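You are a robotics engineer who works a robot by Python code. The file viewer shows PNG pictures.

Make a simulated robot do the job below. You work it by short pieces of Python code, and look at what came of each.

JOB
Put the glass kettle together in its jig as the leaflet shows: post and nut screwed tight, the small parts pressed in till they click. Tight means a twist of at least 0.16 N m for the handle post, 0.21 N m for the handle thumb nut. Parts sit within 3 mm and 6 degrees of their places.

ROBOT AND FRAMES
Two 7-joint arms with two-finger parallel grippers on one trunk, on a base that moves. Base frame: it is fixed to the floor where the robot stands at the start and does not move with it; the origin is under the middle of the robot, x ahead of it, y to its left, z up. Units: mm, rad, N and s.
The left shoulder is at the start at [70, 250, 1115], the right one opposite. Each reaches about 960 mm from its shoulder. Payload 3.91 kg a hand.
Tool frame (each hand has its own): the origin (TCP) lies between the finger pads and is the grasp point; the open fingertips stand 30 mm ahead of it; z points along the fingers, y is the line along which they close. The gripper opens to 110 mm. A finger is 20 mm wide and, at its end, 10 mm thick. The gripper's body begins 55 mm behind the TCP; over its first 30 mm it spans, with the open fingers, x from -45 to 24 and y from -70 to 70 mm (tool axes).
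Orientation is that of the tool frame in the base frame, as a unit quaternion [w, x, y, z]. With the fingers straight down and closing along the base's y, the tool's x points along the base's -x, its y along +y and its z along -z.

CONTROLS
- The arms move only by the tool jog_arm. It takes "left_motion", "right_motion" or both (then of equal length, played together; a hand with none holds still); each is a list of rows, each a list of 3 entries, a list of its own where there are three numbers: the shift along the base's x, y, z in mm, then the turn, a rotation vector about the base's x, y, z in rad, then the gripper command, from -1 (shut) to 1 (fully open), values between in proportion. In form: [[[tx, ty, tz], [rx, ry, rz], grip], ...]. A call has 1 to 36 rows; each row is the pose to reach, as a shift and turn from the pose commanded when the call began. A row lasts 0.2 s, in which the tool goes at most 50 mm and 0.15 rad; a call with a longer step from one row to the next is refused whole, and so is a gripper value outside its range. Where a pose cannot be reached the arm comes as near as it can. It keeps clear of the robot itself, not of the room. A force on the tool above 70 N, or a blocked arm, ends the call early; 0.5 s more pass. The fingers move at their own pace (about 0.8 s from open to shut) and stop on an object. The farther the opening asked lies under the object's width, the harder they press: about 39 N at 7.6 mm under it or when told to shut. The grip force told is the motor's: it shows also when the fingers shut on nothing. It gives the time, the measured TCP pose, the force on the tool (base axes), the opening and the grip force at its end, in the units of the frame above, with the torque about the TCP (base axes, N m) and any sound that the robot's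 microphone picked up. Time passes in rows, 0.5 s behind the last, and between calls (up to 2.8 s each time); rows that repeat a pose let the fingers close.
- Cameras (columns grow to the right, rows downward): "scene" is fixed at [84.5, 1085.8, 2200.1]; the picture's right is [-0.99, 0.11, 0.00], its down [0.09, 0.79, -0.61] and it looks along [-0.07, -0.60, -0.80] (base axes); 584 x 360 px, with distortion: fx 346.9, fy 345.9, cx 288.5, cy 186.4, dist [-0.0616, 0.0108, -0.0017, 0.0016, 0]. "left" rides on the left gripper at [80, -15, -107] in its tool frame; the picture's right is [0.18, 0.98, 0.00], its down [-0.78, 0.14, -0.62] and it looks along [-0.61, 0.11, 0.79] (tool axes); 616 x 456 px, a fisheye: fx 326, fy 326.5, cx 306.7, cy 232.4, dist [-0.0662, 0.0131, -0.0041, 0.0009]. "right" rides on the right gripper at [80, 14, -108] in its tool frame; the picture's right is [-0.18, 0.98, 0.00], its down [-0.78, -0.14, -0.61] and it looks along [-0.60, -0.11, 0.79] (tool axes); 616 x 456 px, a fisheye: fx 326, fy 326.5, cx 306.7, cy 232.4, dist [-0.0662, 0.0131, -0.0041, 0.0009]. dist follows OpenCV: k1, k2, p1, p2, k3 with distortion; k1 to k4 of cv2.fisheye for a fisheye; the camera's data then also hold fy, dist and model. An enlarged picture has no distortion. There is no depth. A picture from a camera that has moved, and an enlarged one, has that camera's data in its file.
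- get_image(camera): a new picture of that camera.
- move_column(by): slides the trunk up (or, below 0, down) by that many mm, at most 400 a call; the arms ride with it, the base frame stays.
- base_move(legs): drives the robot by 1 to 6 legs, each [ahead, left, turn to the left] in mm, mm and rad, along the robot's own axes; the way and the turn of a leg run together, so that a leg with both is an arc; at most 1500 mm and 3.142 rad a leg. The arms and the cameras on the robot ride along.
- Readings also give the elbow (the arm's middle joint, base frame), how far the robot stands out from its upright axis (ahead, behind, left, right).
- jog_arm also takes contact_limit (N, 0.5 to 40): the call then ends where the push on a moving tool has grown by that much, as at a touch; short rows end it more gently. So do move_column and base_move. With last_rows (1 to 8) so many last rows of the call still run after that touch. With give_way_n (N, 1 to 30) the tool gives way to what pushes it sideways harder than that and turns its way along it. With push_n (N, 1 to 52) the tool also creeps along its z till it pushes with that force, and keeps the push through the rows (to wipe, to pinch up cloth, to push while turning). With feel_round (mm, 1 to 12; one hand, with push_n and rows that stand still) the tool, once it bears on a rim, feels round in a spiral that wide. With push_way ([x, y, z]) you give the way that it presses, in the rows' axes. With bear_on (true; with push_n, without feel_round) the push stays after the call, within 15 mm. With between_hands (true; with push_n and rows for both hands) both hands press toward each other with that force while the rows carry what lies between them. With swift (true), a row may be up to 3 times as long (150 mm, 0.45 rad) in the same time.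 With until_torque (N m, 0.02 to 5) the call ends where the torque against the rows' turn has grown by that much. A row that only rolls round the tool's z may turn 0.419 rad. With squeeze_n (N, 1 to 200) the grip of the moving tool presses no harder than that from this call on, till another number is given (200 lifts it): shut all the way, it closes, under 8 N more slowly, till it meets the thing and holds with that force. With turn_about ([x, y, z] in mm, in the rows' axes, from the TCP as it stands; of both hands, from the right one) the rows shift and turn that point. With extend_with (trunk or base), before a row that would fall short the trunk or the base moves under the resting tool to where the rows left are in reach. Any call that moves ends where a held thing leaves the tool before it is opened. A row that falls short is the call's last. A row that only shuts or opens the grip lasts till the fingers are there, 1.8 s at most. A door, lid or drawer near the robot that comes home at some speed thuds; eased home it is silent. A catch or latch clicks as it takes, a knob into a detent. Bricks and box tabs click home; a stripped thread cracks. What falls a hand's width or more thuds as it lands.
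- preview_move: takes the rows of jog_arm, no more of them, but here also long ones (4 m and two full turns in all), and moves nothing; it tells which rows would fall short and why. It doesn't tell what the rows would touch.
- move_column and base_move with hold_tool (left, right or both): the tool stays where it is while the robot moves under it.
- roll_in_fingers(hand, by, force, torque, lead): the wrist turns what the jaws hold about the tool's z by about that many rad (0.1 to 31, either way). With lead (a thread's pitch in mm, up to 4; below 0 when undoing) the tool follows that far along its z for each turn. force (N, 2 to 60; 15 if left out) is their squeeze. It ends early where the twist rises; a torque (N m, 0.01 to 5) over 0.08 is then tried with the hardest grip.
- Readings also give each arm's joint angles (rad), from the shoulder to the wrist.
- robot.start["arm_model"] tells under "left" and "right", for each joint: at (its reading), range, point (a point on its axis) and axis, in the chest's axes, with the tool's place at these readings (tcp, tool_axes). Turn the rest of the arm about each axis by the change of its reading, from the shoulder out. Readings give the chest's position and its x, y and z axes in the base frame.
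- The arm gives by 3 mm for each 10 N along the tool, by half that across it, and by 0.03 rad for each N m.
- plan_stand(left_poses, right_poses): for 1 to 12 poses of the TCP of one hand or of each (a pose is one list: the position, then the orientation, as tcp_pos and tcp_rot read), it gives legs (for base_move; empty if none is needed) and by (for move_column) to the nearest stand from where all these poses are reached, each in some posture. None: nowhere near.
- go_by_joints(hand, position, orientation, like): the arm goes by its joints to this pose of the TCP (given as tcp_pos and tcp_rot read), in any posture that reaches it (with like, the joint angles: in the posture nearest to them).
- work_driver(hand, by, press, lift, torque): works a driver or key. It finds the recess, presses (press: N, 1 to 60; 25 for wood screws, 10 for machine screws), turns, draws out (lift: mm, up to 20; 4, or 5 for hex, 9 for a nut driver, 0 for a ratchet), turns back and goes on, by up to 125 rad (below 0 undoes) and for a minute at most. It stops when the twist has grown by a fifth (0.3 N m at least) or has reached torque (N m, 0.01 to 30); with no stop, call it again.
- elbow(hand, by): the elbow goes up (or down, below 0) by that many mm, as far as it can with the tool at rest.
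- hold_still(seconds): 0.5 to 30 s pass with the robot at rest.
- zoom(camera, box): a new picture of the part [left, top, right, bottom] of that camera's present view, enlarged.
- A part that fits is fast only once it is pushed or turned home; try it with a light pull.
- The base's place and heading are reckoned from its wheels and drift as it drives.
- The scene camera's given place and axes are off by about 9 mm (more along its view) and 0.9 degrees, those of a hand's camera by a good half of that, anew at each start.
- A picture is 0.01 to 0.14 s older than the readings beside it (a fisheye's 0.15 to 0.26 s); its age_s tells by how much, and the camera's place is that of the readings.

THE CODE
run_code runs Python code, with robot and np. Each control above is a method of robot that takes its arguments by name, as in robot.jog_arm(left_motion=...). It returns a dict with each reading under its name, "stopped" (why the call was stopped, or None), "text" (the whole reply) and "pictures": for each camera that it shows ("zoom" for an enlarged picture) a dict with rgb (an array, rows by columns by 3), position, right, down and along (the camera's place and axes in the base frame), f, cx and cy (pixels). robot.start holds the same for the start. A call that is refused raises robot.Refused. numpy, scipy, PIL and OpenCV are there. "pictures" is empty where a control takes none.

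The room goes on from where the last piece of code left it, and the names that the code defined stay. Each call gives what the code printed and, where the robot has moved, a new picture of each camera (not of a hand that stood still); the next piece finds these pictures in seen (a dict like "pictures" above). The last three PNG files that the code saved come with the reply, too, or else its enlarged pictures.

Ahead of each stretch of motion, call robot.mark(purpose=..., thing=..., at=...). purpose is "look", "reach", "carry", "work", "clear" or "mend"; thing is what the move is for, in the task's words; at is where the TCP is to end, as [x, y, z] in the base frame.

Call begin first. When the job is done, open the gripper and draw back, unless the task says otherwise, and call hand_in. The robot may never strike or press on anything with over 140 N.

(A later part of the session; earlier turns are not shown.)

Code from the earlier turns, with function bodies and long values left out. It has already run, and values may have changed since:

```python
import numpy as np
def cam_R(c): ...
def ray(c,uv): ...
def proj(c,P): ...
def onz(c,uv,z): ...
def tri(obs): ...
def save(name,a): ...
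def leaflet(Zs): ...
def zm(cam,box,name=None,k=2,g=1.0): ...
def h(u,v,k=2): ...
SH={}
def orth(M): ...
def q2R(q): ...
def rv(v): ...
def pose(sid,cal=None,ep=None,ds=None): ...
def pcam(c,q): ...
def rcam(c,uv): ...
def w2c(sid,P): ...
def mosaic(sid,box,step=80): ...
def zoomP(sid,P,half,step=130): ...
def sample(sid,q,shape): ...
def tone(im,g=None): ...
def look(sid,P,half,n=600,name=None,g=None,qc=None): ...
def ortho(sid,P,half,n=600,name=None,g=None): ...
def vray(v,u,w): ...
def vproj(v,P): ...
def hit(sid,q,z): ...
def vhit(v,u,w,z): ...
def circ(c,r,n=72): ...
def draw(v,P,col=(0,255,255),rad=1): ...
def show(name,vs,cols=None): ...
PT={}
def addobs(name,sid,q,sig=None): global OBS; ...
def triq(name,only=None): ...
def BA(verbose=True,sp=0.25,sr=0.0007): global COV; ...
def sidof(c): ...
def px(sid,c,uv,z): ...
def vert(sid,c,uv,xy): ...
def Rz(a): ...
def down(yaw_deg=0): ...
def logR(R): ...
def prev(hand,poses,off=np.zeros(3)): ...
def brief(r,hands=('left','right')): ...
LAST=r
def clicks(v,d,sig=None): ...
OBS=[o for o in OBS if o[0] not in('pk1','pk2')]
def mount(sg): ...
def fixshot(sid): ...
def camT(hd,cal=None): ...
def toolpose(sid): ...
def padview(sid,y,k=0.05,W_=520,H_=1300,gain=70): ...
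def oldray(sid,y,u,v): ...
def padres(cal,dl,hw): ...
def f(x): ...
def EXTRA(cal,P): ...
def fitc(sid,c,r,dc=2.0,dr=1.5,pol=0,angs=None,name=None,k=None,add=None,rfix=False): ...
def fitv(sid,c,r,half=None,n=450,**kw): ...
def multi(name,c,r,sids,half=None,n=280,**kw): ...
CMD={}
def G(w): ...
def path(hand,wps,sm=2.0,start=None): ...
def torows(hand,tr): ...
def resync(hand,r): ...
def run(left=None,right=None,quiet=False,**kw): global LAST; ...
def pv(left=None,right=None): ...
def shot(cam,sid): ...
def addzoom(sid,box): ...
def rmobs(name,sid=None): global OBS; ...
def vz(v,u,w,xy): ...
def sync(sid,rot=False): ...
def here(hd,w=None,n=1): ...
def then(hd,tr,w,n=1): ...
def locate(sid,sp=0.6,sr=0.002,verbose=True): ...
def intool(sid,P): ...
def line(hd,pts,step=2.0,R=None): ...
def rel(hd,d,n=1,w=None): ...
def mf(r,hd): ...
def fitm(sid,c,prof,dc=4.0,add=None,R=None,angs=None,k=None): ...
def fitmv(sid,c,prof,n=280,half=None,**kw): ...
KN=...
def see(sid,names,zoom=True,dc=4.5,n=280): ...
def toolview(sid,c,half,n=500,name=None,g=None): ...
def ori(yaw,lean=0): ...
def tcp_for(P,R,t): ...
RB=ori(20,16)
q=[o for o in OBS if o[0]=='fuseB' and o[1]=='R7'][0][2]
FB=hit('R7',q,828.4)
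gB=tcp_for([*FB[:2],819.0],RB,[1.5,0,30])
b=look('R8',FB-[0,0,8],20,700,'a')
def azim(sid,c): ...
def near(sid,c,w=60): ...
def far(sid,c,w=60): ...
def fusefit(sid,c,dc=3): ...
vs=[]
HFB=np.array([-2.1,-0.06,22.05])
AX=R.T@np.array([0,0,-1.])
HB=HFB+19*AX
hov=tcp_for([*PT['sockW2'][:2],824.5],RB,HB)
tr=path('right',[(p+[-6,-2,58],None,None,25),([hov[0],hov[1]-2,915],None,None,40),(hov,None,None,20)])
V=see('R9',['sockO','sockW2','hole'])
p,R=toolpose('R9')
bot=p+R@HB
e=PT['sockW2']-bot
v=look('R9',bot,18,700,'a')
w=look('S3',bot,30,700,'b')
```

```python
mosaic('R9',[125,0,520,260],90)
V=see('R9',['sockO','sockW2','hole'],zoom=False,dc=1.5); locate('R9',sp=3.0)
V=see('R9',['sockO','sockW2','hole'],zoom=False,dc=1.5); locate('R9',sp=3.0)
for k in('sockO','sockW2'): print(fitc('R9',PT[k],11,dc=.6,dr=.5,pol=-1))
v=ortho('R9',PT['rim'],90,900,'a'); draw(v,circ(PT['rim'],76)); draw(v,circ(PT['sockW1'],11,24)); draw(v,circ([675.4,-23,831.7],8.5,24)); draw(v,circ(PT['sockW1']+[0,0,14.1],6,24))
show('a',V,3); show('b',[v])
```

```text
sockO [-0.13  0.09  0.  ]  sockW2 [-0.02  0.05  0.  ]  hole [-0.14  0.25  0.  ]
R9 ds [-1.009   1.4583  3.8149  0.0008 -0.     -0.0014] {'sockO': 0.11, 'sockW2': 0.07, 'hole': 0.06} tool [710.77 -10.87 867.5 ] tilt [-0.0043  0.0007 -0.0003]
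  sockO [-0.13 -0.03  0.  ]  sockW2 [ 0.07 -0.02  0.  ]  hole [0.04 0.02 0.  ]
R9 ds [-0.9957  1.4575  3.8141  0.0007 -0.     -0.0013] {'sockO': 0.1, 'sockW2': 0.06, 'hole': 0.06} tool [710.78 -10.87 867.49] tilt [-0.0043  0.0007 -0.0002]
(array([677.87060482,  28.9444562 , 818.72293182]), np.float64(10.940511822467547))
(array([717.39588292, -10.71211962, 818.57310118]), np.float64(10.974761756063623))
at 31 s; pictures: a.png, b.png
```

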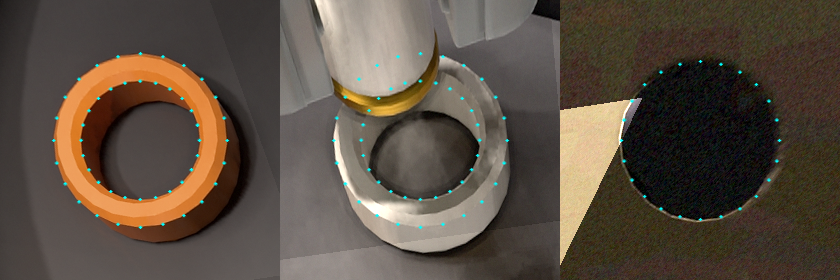

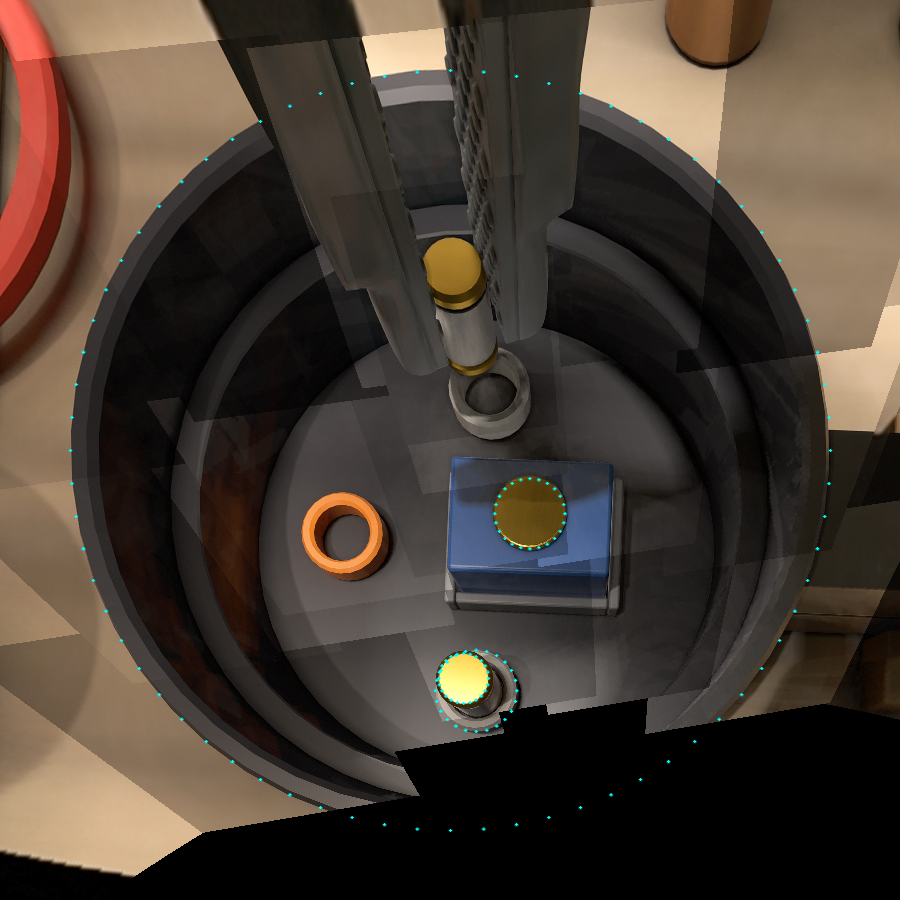

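```python
p,R=toolpose('R9'); bot=p+R@HB+[0.35,0.05,-0.35]; e=PT['sockW2']-bot; print(bot,e)
sync('R9')
robot.mark(purpose='work',thing='second fuse: press into its socket',at=[709,-13,853.5])
p=CMD['right']['p']; t=p+[e[0],e[1],0]
r=run(right=line('right',[t-[0,0,3.0],t-[0,0,bot[2]-813.6+3]],2.0),contact_limit=8)
shot('right','R10'); V=see('R10',['sockO','sockW2','hole']); locate('R10',sp=3.0)
p,R=toolpose('R10'); bot=p+R@HB; zoomP('R10',bot+[0,0,8],16); print('bottom',bot.round(2))
v=look('R10',bot+[0,0,8],18,600,'a'); draw(v,circ(p+R@HFB,6.04,36)); draw(v,circ(PT['sockW2'],7.5,36),(255,0,0)); show('b',[v])
```

```text
[718.77439502  -8.21817771 827.50872462] [-1.50785624 -2.48567396 -8.93562344]
right rows 10 meas-cmd [ 1.6 -0.6  2.5] [-0.0059 -0.003  -0.0008]
t=33.3 stopped=stopped in row 9 (right hand): the force on the tool changed by as much as was asked; the commanded pose now lies on the row's line, as far along as the tool got
 right p=[710.9 -14.  853.1] F=[ 0.6 -3.   0.4] M=[-0.15 -0.11 -0.05] w=12.5 gf=39.3
  >> right joints allow a turn about the tool's z of: [5.411, -1.047] | heard: snap | stopped in row 9 (right hand): the force on the tool changed by as much as was asked; the commanded pose now lies on the row's line, as far along as the tool got
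  sockO [-0.08 -1.89  0.  ]  sockW2 [-3.54 -2.13  0.  ]  hole [ 0.56 -0.63  0.  ]
R10 ds [-1.3748  1.1371  1.0824  0.0038 -0.0083 -0.0027] {'sockO': 0.81, 'sockW2': 1.4, 'hole': 0.56} tool [709.29 -13.53 854.85] tilt [ 0.0015 -0.0074 -0.0011]
bottom [717.38 -10.94 815.3 ]
at 33 s; pictures: scene, right, b.png
```

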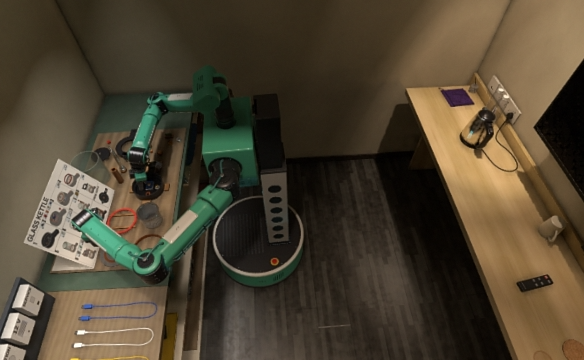

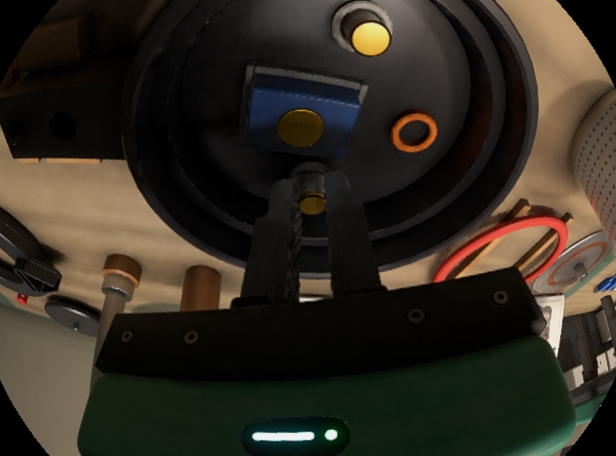

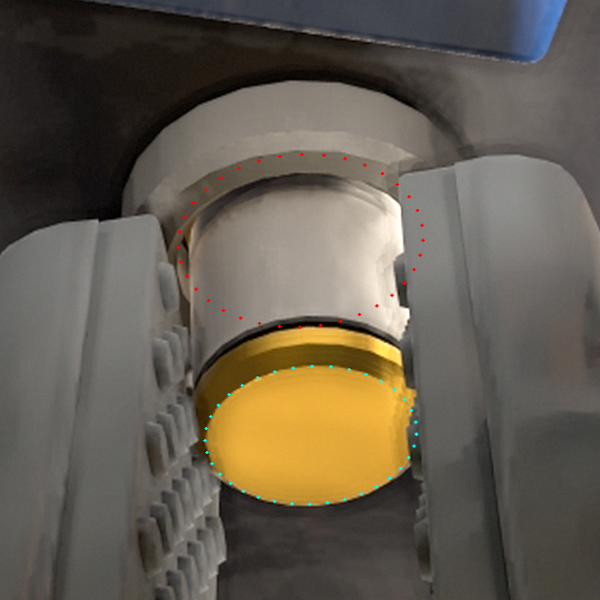

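```python
rmobs('sockW2','R10'); rmobs('fuseB','R7'); locate('R10',sp=3.0)
def pull(hd,d=1.6):
    r=run(**{hd:rel(hd,[0,0,d],4)},quiet=True); f=mf(r,hd); print('pull: mean force',f,'stopped',r['stopped'],[l for l in r['text'].split('\n') if 'heard' in l]); return f[2]
sync('R10')
fz=pull('right')
if fz<-1.5:
    robot.mark(purpose='clear',thing='second fuse',at=[709,-13,855])
    r=run(right=rel('right',[0,0,-1.2],1,22),quiet=True)
    RL=ori(-78); gL=tcp_for([*PT['lamp'][:2],817.5],RL,[0,0,30])
    robot.mark(purpose='reach',thing='orange lamp',at=gL.round(0).tolist())
    p=CMD['right']['p']
    tr=path('right',[(p+[0,0,55],None,None,28),(gL+[0,3,65],RL,24,42),(gL+[0,0,40],None,None,20)])
    if pv(None,tr):
        r=run(right=tr); shot('right','R11')
```

```text
R10 ds [-0.8196  1.2607  0.8533  0.0015 -0.0003 -0.0021] {'sockO': 0.1, 'hole': 0.09} tool [709.22 -13.52 853.74] tilt [-0.0008  0.0006 -0.0005]
pull: mean force [-0.3, -0.93, -2.99] stopped None []
preview 19 rows: every row is in reach
right rows 19 meas-cmd [ 0.8 -1.1  0.3] [ 0.0019 -0.0041  0.0031]
t=39.6 stopped=None
 right p=[ 699.7 -261.3  887.8] F=[-0.5 -0.2  0.4] M=[0.   0.04 0.01] w=23.6 gf=0.1
  >> right joints allow a turn about the tool's z of: [3.84, -2.094]
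at 40 s; pictures: scene, right
```

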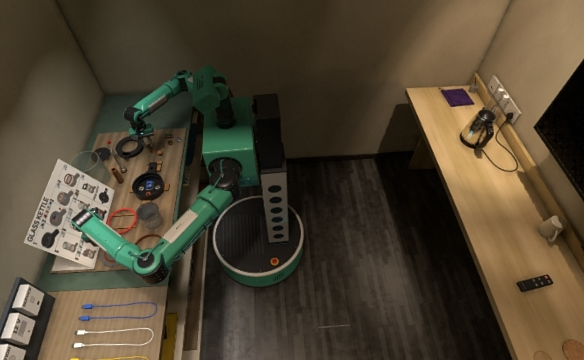

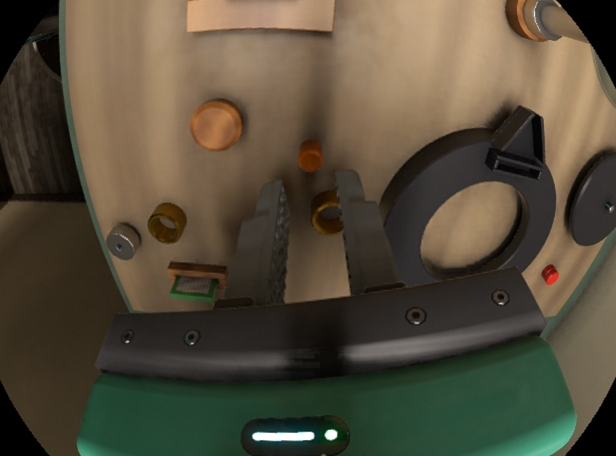

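```python
mosaic('R11',[95,90,345,310],80); mosaic('R11',[380,0,616,295],80)
V=see('R11',['ferA','ferB'],zoom=False); locate('R11',sp=2.0)
zoomP('R11',PT['lamp']-[0,0,8],14)
def lampfit(sid,c,dc=3):
    return fitmv(sid,c,[(7,-2,0,far(sid,c,100)),(7,-17,0,near(sid,c,80))],n=280,half=20,dc=dc)
v=lampfit('R11',PT['lamp']); print(v['C']); V.append(v)
b=look('R11',PT['lamp']-[0,0,8],16,700,'a'); draw(b,circ(v['C'],5,36)); draw(b,circ(v['C']-[0,0,2],7,36)); draw(b,circ(v['C']-[0,0,17],7,36),(255,0,0))
c=look('R1',PT['lamp']-[0,0,8],16,700,'b'); draw(c,circ(PT['lamp'],5,36)); draw(c,circ(PT['lamp']-[0,0,17],7,36),(255,0,0))
show('a',V); show('b',[b,c])
```

```text
ferA [1.63 2.04 0.  ]  ferB [1.34 2.31 0.  ]
R11 ds [-1.3425 -1.8068  0.4547 -0.0003 -0.0004 -0.0009] {'ferA': 0.07, 'ferB': 0.07} tool [ 698.4  -262.38  888.11] tilt [ 0.0053 -0.004   0.0041]
[ 698.34854816 -260.40000842  826.63433244]
at 40 s; pictures: a.png, b.png
```

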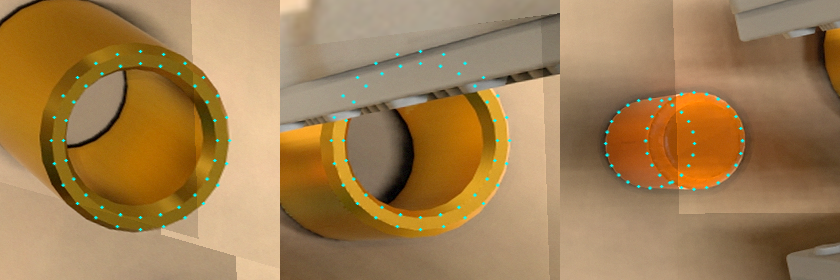

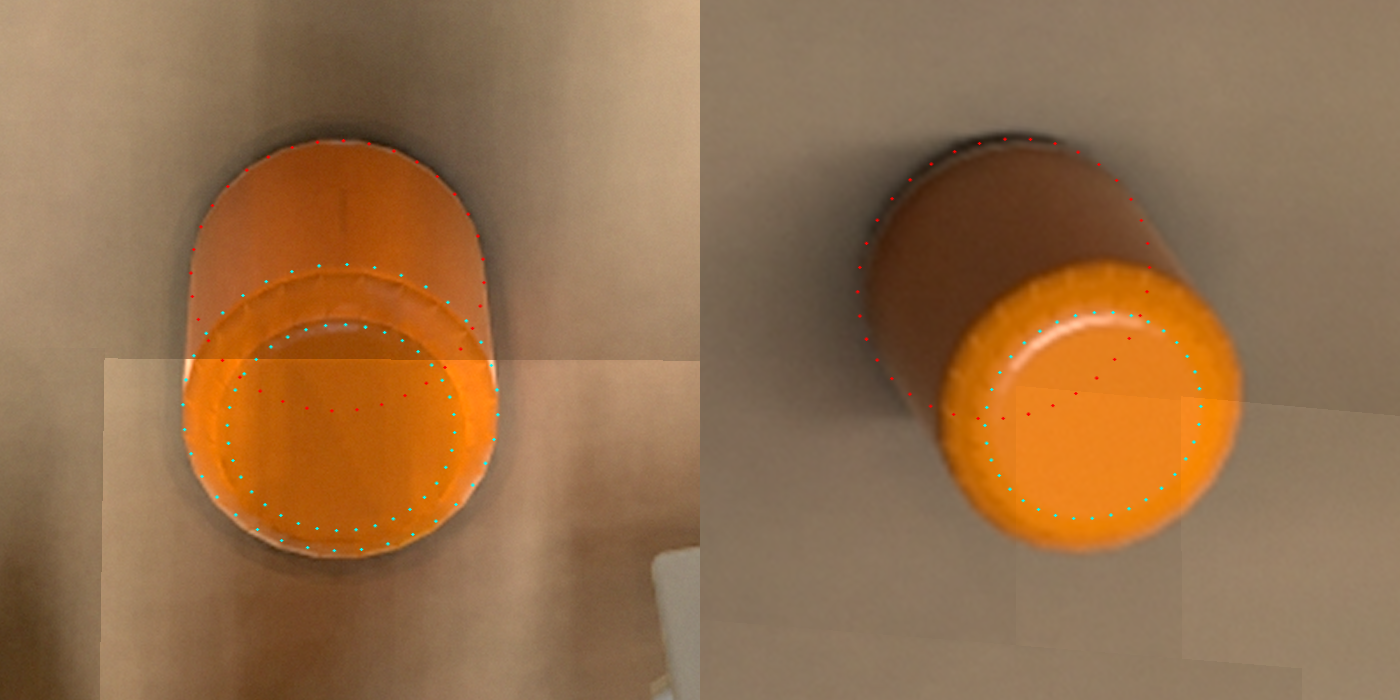

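```python
sync('R11')
LP=np.array([698.35,-260.4,827.6])
gL=tcp_for([*LP[:2],817.5],RL,[0,0,30])
r=run(right=path('right',[(gL,None,None,15)]))
r=run(right=here('right',0))
shot('right','R12'); zoomP('R12',LP-[0,0,8],15); V=see('R12',['ferA'])
locate('R12',sp=1.5)
def lampfit(sid,c,dc=3):
    return fitmv(sid,c,[(7,-1.7,0,far(sid,c,80)),(7,-18,0,near(sid,c,60))],n=280,half=20,dc=dc)
v=lampfit('R12',LP); HL=intool('R12',v['C']); print(v['C'],HL)
b=look('R12',LP-[0,0,8],16,700,'a'); draw(b,circ(v['C'],5.3,36)); draw(b,circ(v['C']-[0,0,1.7],7,36)); draw(b,circ(v['C']-[0,0,18],7,36),(255,0,0))
show('a',V+[v]); show('b',[b])
```

```text
right rows 5 meas-cmd [1.2 1.  0.3] [ 0.0016 -0.0013  0.0031]
t=40.9 stopped=None
 right p=[ 699.6 -259.4  847.8] F=[ 0.  -0.1  0.4] M=[0.02 0.01 0.01] w=23.6 gf=0.1
  >> right joints allow a turn about the tool's z of: [3.84, -2.269]
right rows 1 meas-cmd [1.2 1.3 0.5] [ 0.0016 -0.0013 -0.0069]
t=41.5 stopped=None
 right p=[ 699.6 -259.1  848. ] F=[-0.8 -0.2 -0.6] M=[ 0.   -0.03  0.01] w=12.5 gf=38.6
  >> right joints allow a turn about the tool's z of: [3.84, -2.269]
  ferA [0.36 0.11 0.  ]
R12 ds [-0.2263  0.0409  0.1307 -0.      0.0001 -0.0001] {'ferA': 0.0} tool [ 698.83 -257.94  847.18] tilt [ 0.0051 -0.0013 -0.0046]
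[ 699.29292336 -259.90503531  827.6       ] [-2.11620014  0.0120029  19.56672311]
at 42 s; pictures: scene, right, a.png, b.png
```

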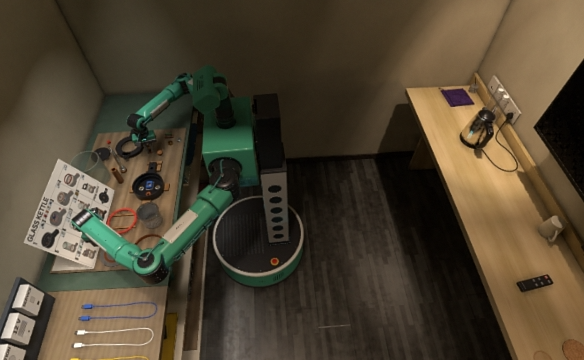

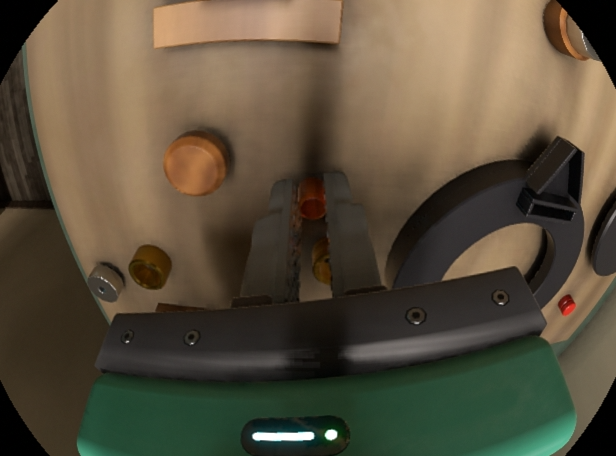

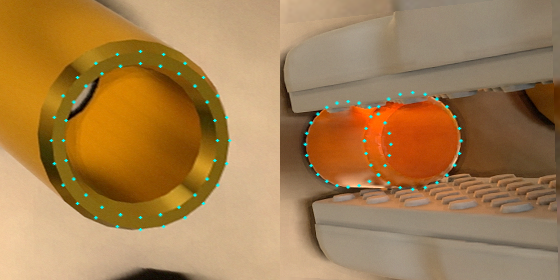

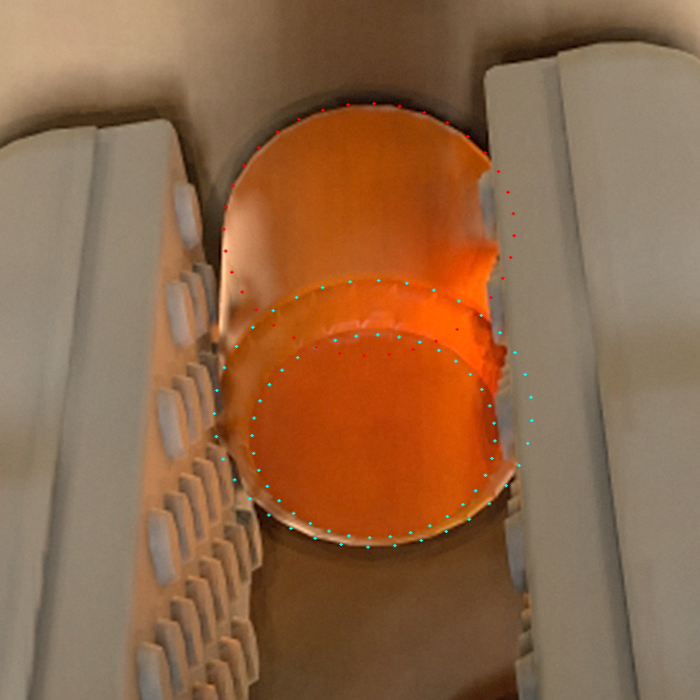

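```python
p,R=toolpose('R12'); HL=np.array([-2.45,-0.05,20.1]); AX=R.T@np.array([0,0,-1.]); HB=HL+18.8*AX
sync('R12')
hov=tcp_for([*PT['sockO'][:2],824.5],RL,HB); print(hov)
robot.mark(purpose='carry',thing='orange lamp to the orange socket',at=(hov-[0,0,11]).round(0).tolist())
p=CMD['right']['p']
tr=path('right',[(p+[0,3,62],None,None,28),([hov[0],hov[1]-2,915],None,None,44),(hov,None,None,20)])
if pv(None,tr):
    r=run(right=tr)
    shot('right','R13')
    PT['thermoS']=np.array([675.4,-23.0,831.7]); KN['thermoS']=[(8.5,0,0)]
    PT['fuseAS']=PT['sockW1']+[0,0,14.1]; PT['fuseBS']=PT['sockW2']+[0,0,14.1]; KN['fuseAS']=KN['fuseBS']=[(6.04,0,0),(11,-14.1,-1)]
    V=see('R13',['sockO','fuseAS','fuseBS']); locate('R13',sp=3.0)
    V=see('R13',['sockO','fuseAS','fuseBS'],zoom=False,dc=1.5); locate('R13',sp=3.0)
    p,R=toolpose('R13'); bot=p+R@HB; zoomP('R13',bot+[0,0,8],16); e=PT['sockO']-bot; print('bottom',bot.round(2),'err',e.round(2),'axis',(R@AX).round(4))
    show('a',V,3)
    v=look('R13',bot,18,700,'a'); draw(v,circ(bot+[0,0,.8],7,36)); draw(v,circ(p+R@HL,5.3,36)); draw(v,circ(PT['sockO'],7.5,36),(255,255,0)); show('b',[v])
```

```text
[677.53850583  31.47155972 863.39974113]
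preview 14 rows: every row is in reach
right rows 14 meas-cmd [ 0.9 -2.  -0.1] [ 0.0016 -0.0013 -0.0069]
t=45.2 stopped=None
 right p=[678.4  29.5 863.3] F=[-0.7 -0.2  0. ] M=[0.   0.03 0.  ] w=12.5 gf=39.2
  >> right joints allow a turn about the tool's z of: [3.316, -2.618]
  sockO [-1.61 -1.37  0.  ]  fuseAS [-0.96 -1.99  0.  ]  fuseBS [-1.23 -0.94  0.  ]
R13 ds [ 1.3291  1.6495  0.3186  0.0001 -0.0022 -0.0038] {'sockO': 0.28, 'fuseAS': 0.33, 'fuseBS': 0.18} tool [679.19  32.11 862.9 ] tilt [ 0.003 -0.003 -0.007]
  sockO [-0.27  0.14  0.  ]  fuseAS [ 0.14 -0.36  0.  ]  fuseBS [0.09 0.25 0.  ]
R13 ds [ 1.3311  1.593   0.2714  0.0001 -0.0022 -0.0039] {'sockO': 0.29, 'fuseAS': 0.34, 'fuseBS': 0.2} tool [679.19  32.05 862.85] tilt [ 0.003  -0.0031 -0.0071]
bottom [679.73  29.66 823.95] err [-1.75 -0.69 -5.23] axis [ 0.0018 -0.0021 -1.    ]
at 45 s; pictures: scene, right, a.png, b.png
```

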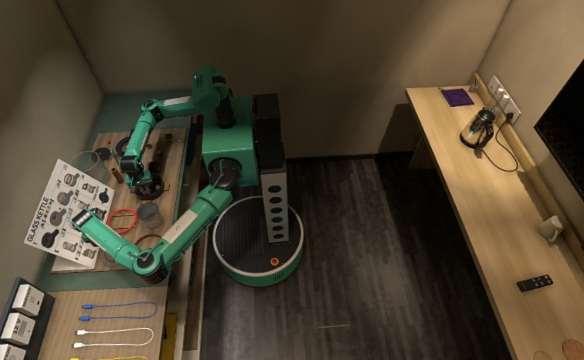

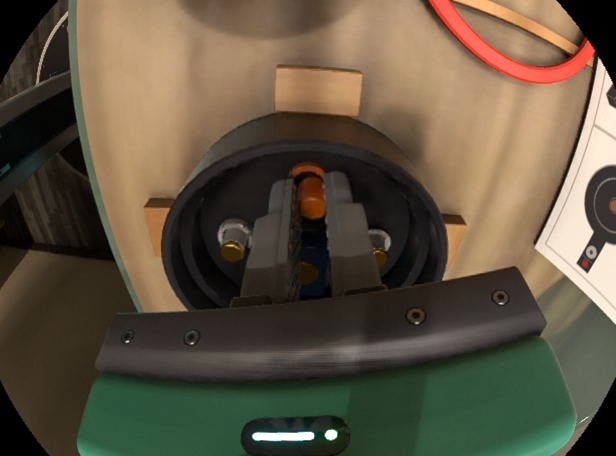

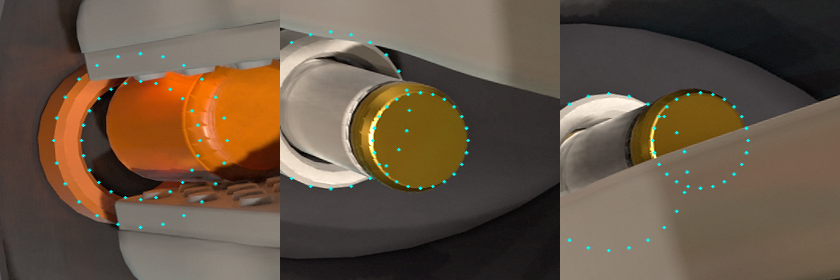

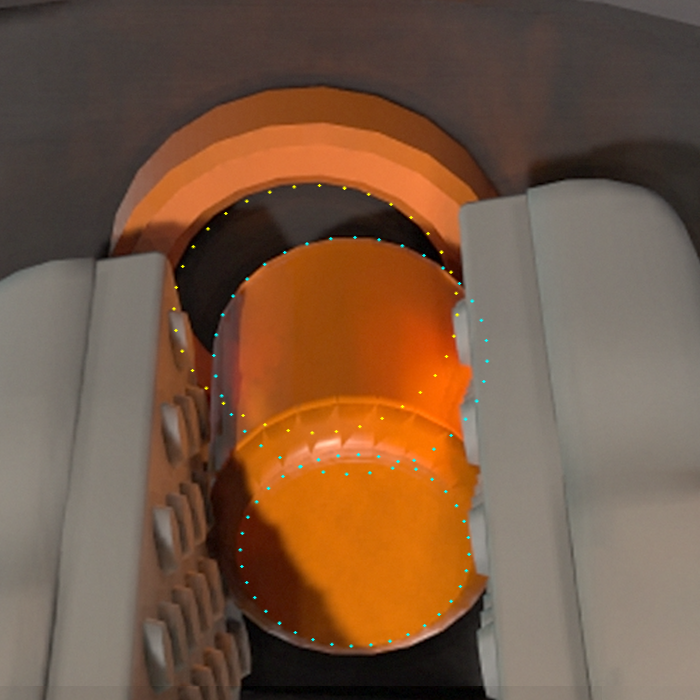

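```python
e=e+[-0.25,0.14,0]
sync('R13')
robot.mark(purpose='work',thing='orange lamp: press into its socket',at=[677.5,31.5,852.5])
p=CMD['right']['p']; t=p+[e[0],e[1],0]
r=run(right=line('right',[t-[0,0,1.5],t-[0,0,bot[2]-813.6+3]],2.0),contact_limit=8)
if 'snap' in r['text']: fz=pull('right')
shot('right','R14'); V=see('R14',['fuseAS','fuseBS']); locate('R14',sp=3.0)
p,R=toolpose('R14'); bot=p+R@HB; zoomP('R14',bot+[0,0,8],16); print('bottom',bot.round(2))
v=look('R14',bot+[0,0,8],18,600,'a'); draw(v,circ(p+R@HL,5.3,36)); draw(v,circ(PT['sockO'],7.5,36),(255,255,0)); show('b',[v])
print(PT['cap'])
```

```text
right rows 8 meas-cmd [-0.8 -1.4  3. ] [ 0.0016 -0.0013 -0.0069]
t=47.0 stopped=None
 right p=[676.4  30.1 852.5] F=[ 0.  -1.1  5.5] M=[-0.09 -0.01  0.02] w=12.5 gf=39.4
  >> right joints allow a turn about the tool's z of: [3.491, -2.618] | heard: snap
pull: mean force [0.23, -0.51, 2.65] stopped None []
  fuseAS [-0.75 -1.13  0.  ]  fuseBS [-0.69 -0.22  0.  ]
R14 ds [ 0.6387  0.6068 -0.0955 -0.     -0.0019 -0.0019] {'fuseAS': 0.21, 'fuseBS': 0.22} tool [676.93  30.88 852.2 ] tilt [ 0.0053 -0.005  -0.0067]
bottom [677.55  28.58 813.29]
[ 952.03956088 -365.5855809   821.7625748 ]
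at 48 s; pictures: scene, right, b.png
```

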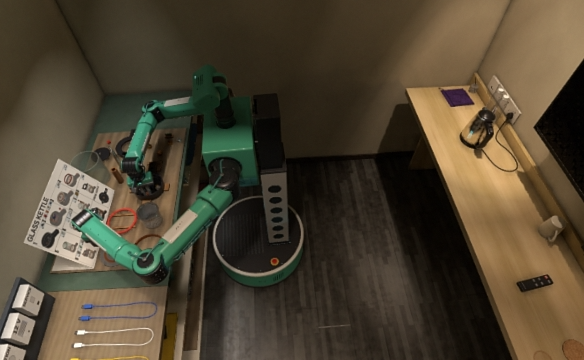

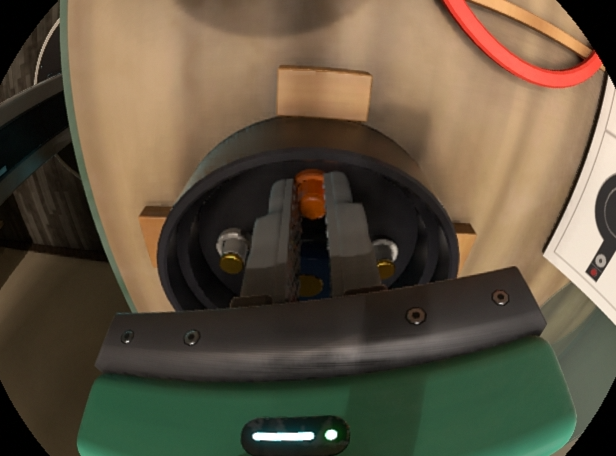

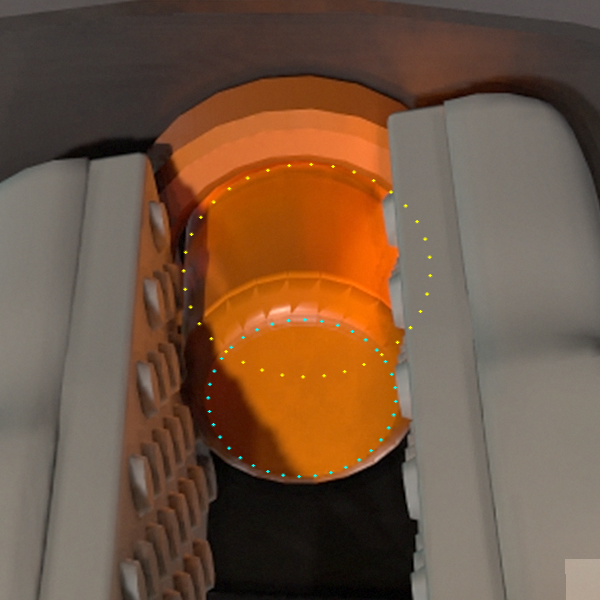

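```python
def pull(hd,F=3.0):
    f0=(mf(LAST,hd) or LAST[hd+'_contact_force'])[2]; d=float(np.clip((f0+F)/2.0,0.8,9))
    r=run(**{hd:rel(hd,[0,0,d],4)},quiet=True); f=mf(r,hd); print('pull %.1f mm: mean force'%d,f,'stopped',r['stopped'],[l for l in r['text'].split('\n') if 'heard' in l]); return f[2]
fz=pull('right')
vs=[look(s,PT['cap']-[0,0,5],18,450,s) for s in('R7','R11','R1','L1','S0','L0')]
for v in vs: draw(v,circ(PT['cap'],7,24)); draw(v,circ([*PT['cap'][:2],809],8,24),(255,255,0))
show('a',vs,3)
```

```text
pull 2.8 mm: mean force [0.07, -0.38, -2.82] stopped None []
at 49 s; pictures: scene, a.png
```

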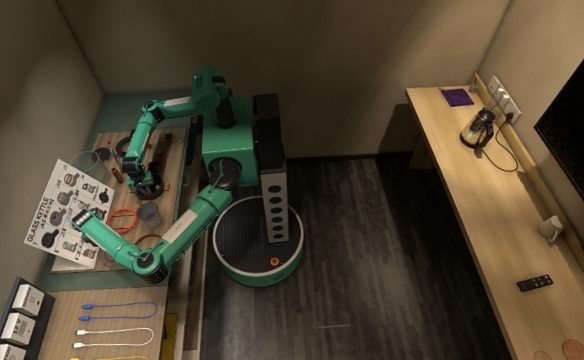

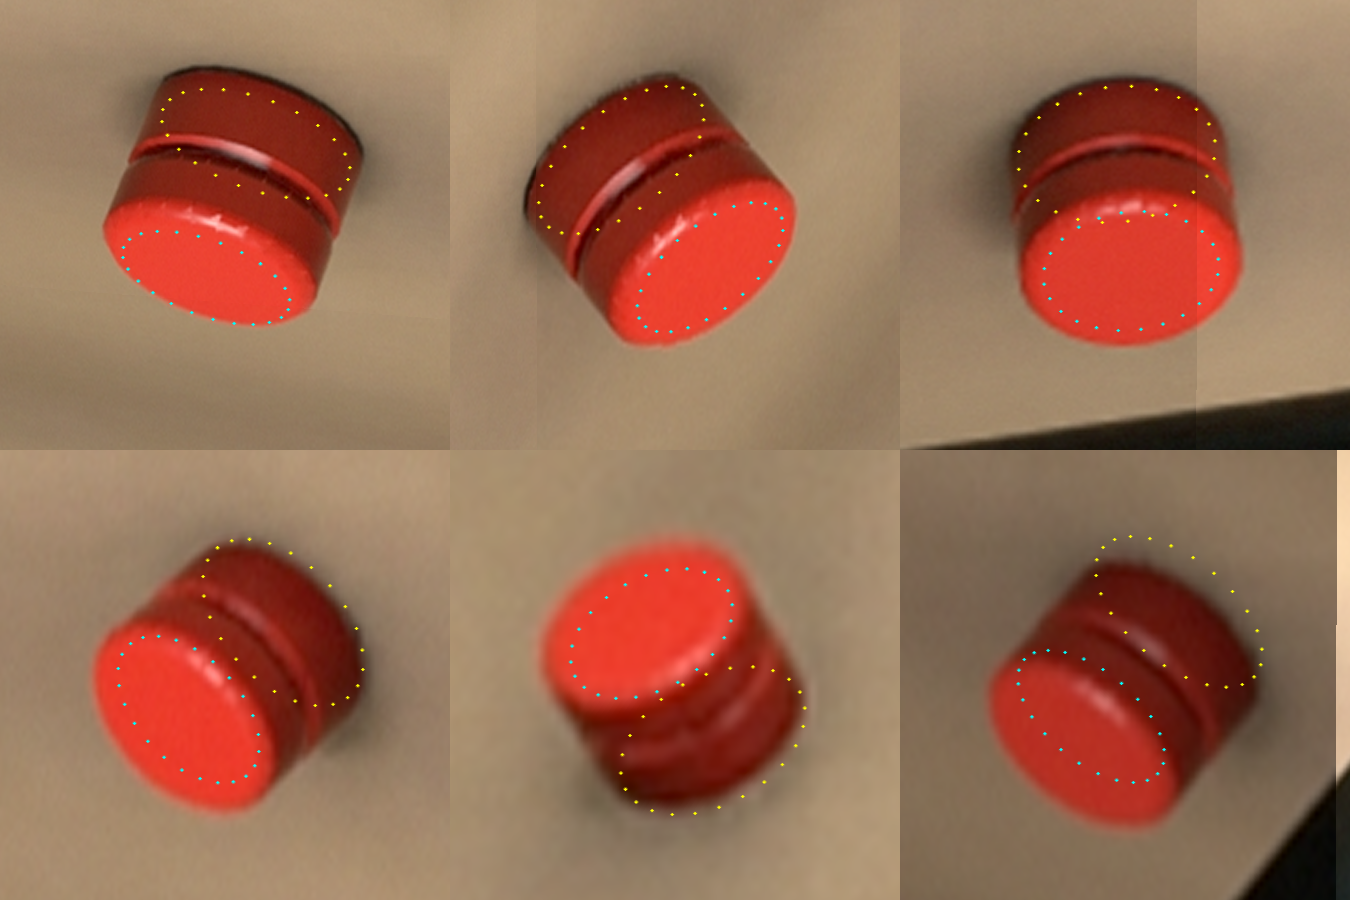

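```python
shot('left','L7'); mosaic('L7',[195,15,425,230],80); mosaic('L7',[410,0,616,270],80)
print(SH['L7']['pt'],SH['L6']['pt'],CMD['left']['p'],PT['plateknob'])
v=ortho('L7',[720,333,812],170,1300,'a'); show('a',[v])
w=[ortho(s,[792,333,812],85,650,s) for s in('L1','S0')]; show('b',w)
```

```text
[794.21752236 332.8583023  899.49570178] [794.08473744 332.4594961  899.68939715] [792. 333. 900.] [791.19040799 332.46540563 828.43384686]
at 49 s; pictures: a.png, b.png
```

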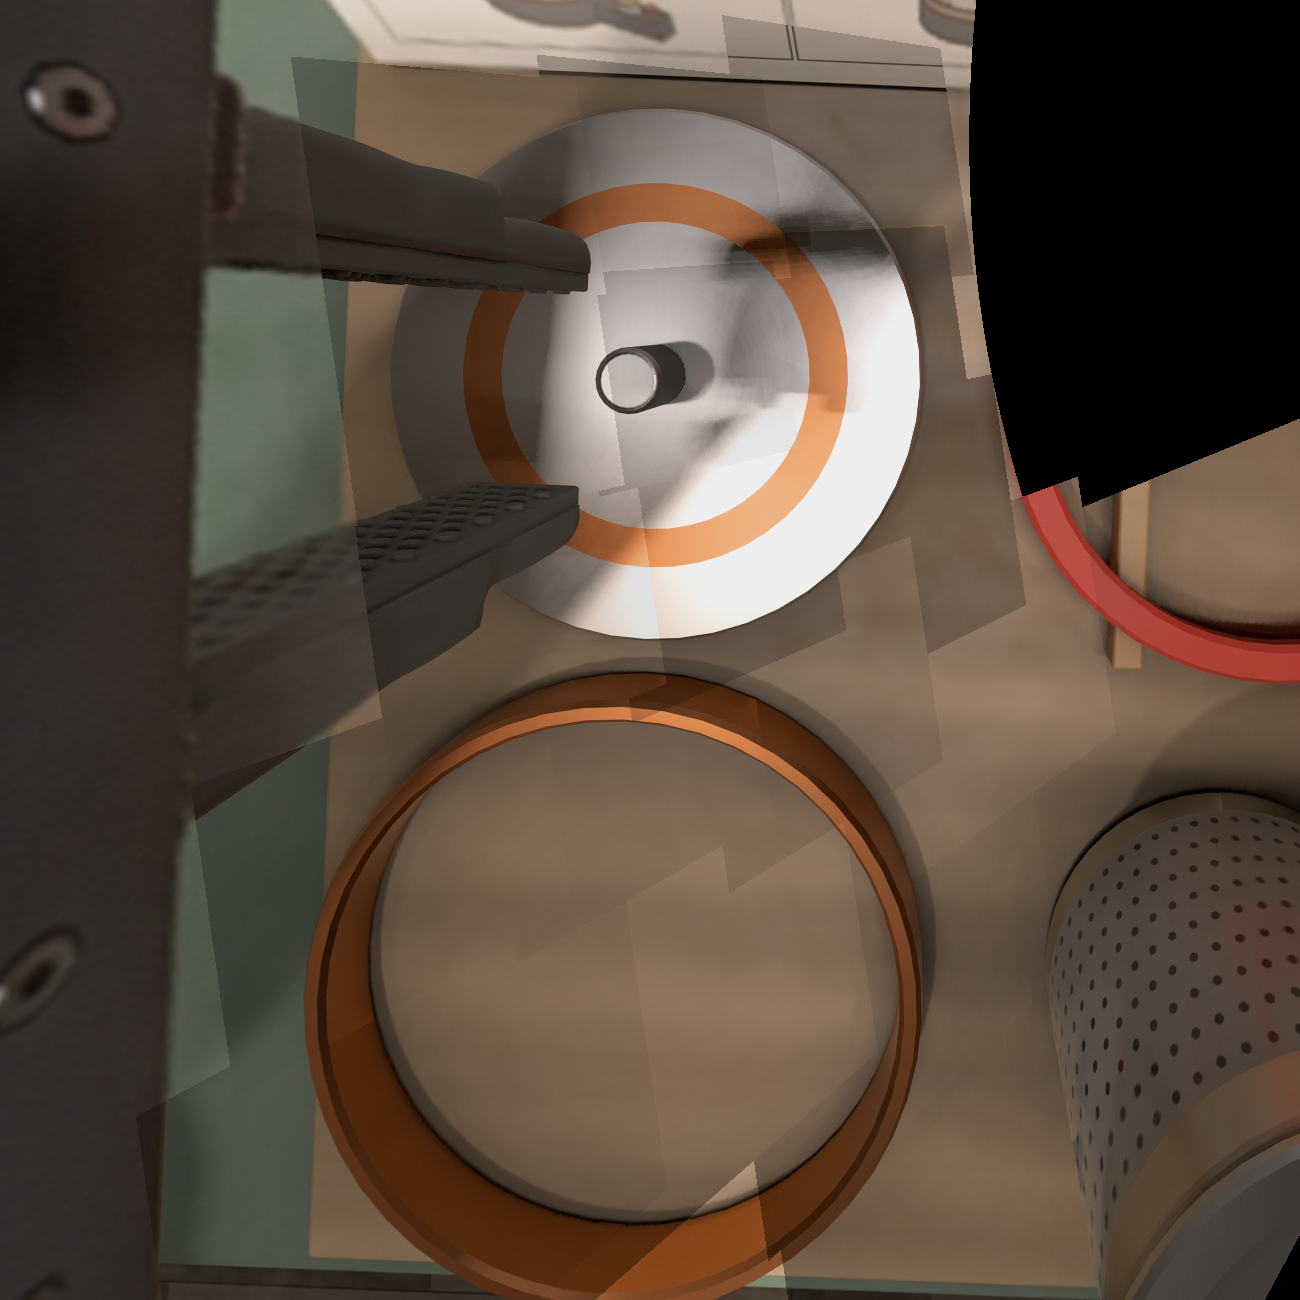

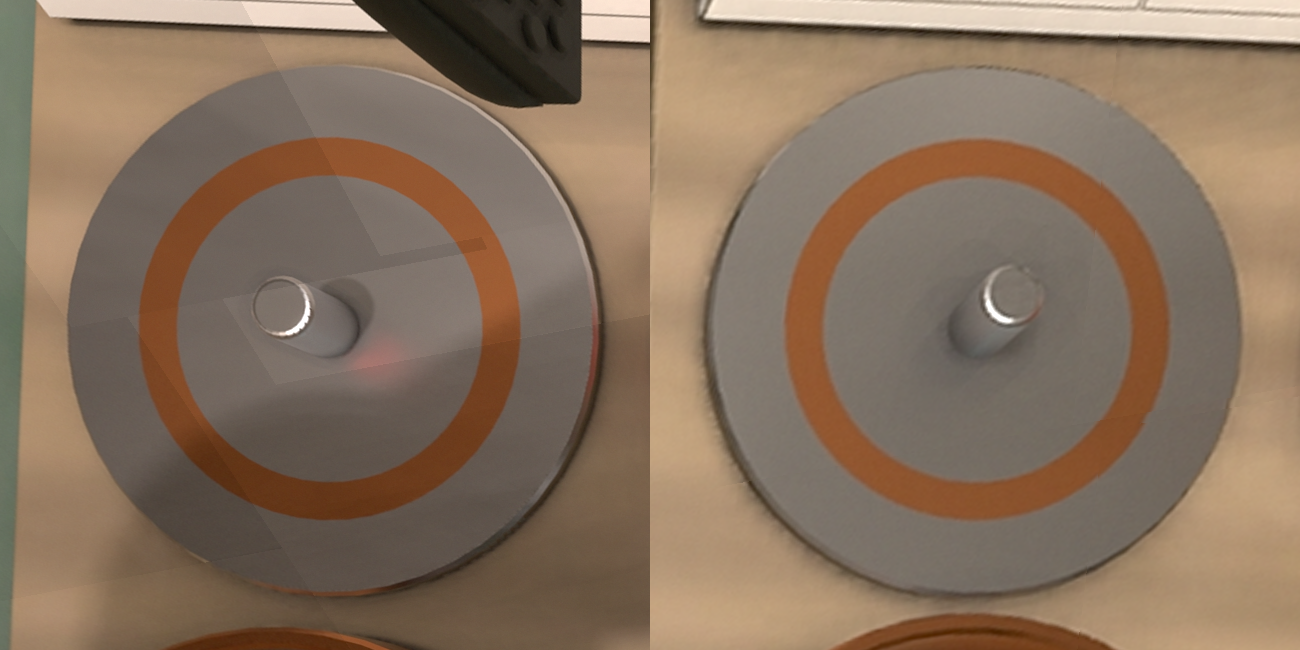

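```python
def multi(name,c,r,sids,half=None,n=350,**kw):
    vs=[]
    for s in sids:
        C,R_=fitc(s,c,r,add=name,**kw)
        v=ortho(s,C,half or r*1.2+4,n); draw(v,circ(C,R_,36)); v['C']=C; v['r']=R_; vs.append(v)
    P,e=triq(name)
    rs=[round(float(v['r']*(pose(v['sid'])[0][2]-P[2])/(pose(v['sid'])[0][2]-c[2])),2) for v in vs]
    print(name,P.round(2),'r',rs,e); return vs
V=multi('plate',[791.5,331.5,812],50,['L7','L1','S0','R0'],dc=2,dr=1)
print(fitc('L7',[792,331.5,812],69,dc=1,dr=1.5))
V+=multi('ring',[784,171,822],69,['L1','S0','L0','R0'],dc=4,dr=2.5)
V+=multi('band',[640,335,824],75,['L7','L1','S0','L0'],dc=5,dr=3)
show('a',V,4)
```

```text
plate [791.66 332.09 811.64] r [50.32, 49.98, 49.93, 49.06] {'L7': 0.38, 'L1': 0.4, 'S0': 0.53, 'R0': 0.66}
(array([792.0437, 331.6172, 812.    ]), np.float64(68.99940000000001))
ring [784.21 172.15 820.62] r [69.72, 69.73, 69.96, 70.06] {'L1': 0.35, 'S0': 0.15, 'L0': 0.1, 'R0': 0.19}
band [635.79 338.59 822.86] r [75.39, 75.76, 75.29, 74.93] {'L7': 0.19, 'L1': 0.55, 'S0': 0.58, 'L0': 0.72}
at 49 s; pictures: a.png
```

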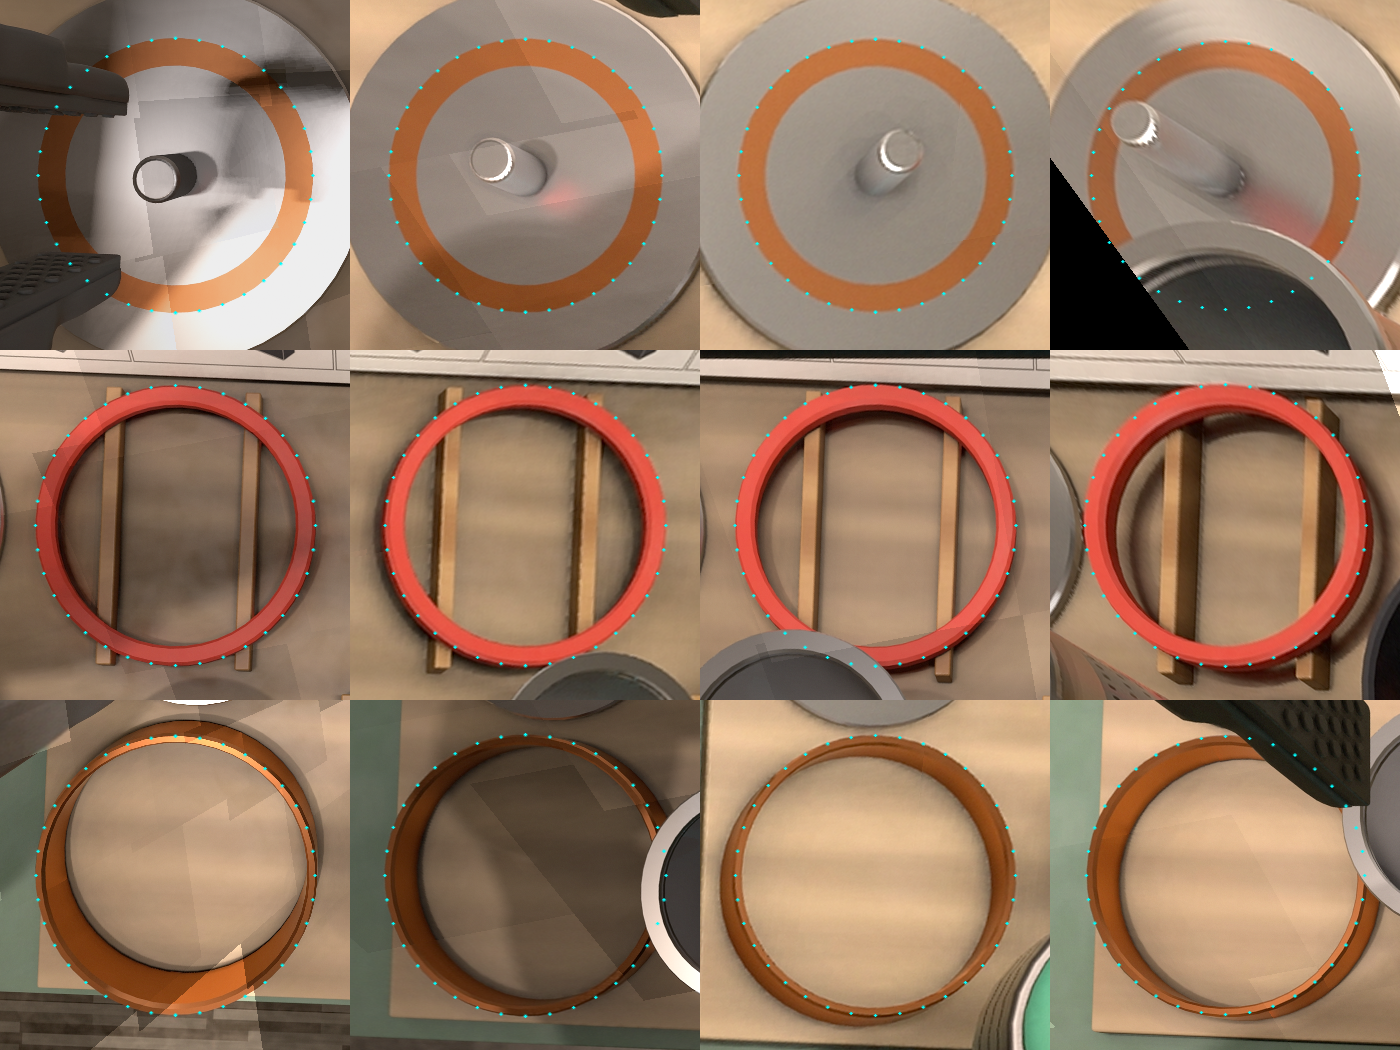

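```python
def sect(sid,c,az,rr=(50,85),zz=None,n=650,name=None):
    pass
C0=PT['rim'].copy(); print(C0)
def prof_overlay(sid,c,az,r0,z0,half,circs,n=460):
    a=np.radians(az); P=np.array([c[0]+r0*np.cos(a),c[1]+r0*np.sin(a),z0]); v=look(sid,P,half,n)
    cols=[(0,255,255),(255,255,0),(255,0,255),(0,255,0),(255,255,255),(255,128,0)]
    for i,(r_,z_) in enumerate(circs): draw(v,circ([c[0],c[1],z_],r_,180),cols[i%6])
    return v
cs=[(76,851.5),(70.5,851.5),(70.5,834.5),(64.5,834.5),(64.5,813.6)]
show('a',[prof_overlay('R9',C0,80,68,835,30,cs),prof_overlay('R9',C0,-70,68,835,30,cs),prof_overlay('R9',C0,-20,68,835,30,cs),prof_overlay('L2',C0,170,68,835,30,cs),prof_overlay('R1',C0,90,68,835,30,cs),prof_overlay('L1',C0,20,68,835,30,cs)],3)
RC=triq('ring')[0]; cs=[(70,820.6),(60,820.6),(60,816)]
BC=triq('band')[0]; cb=[(75.5,822.9),(71,822.9),(71,809),(75.5,809)]
show('b',[prof_overlay('L1',RC,30,65,819,16,cs),prof_overlay('L1',RC,-100,65,819,16,cs),prof_overlay('L7',RC,140,65,819,16,cs),prof_overlay('L7',BC,-20,73,816,16,cb),prof_overlay('L7',BC,150,73,816,20,cb),prof_overlay('L7',BC,60,73,816,16,cb)],3)
```

```text
[676.41792537  -9.08662472 851.46290995]
at 49 s; pictures: a.png, b.png
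```

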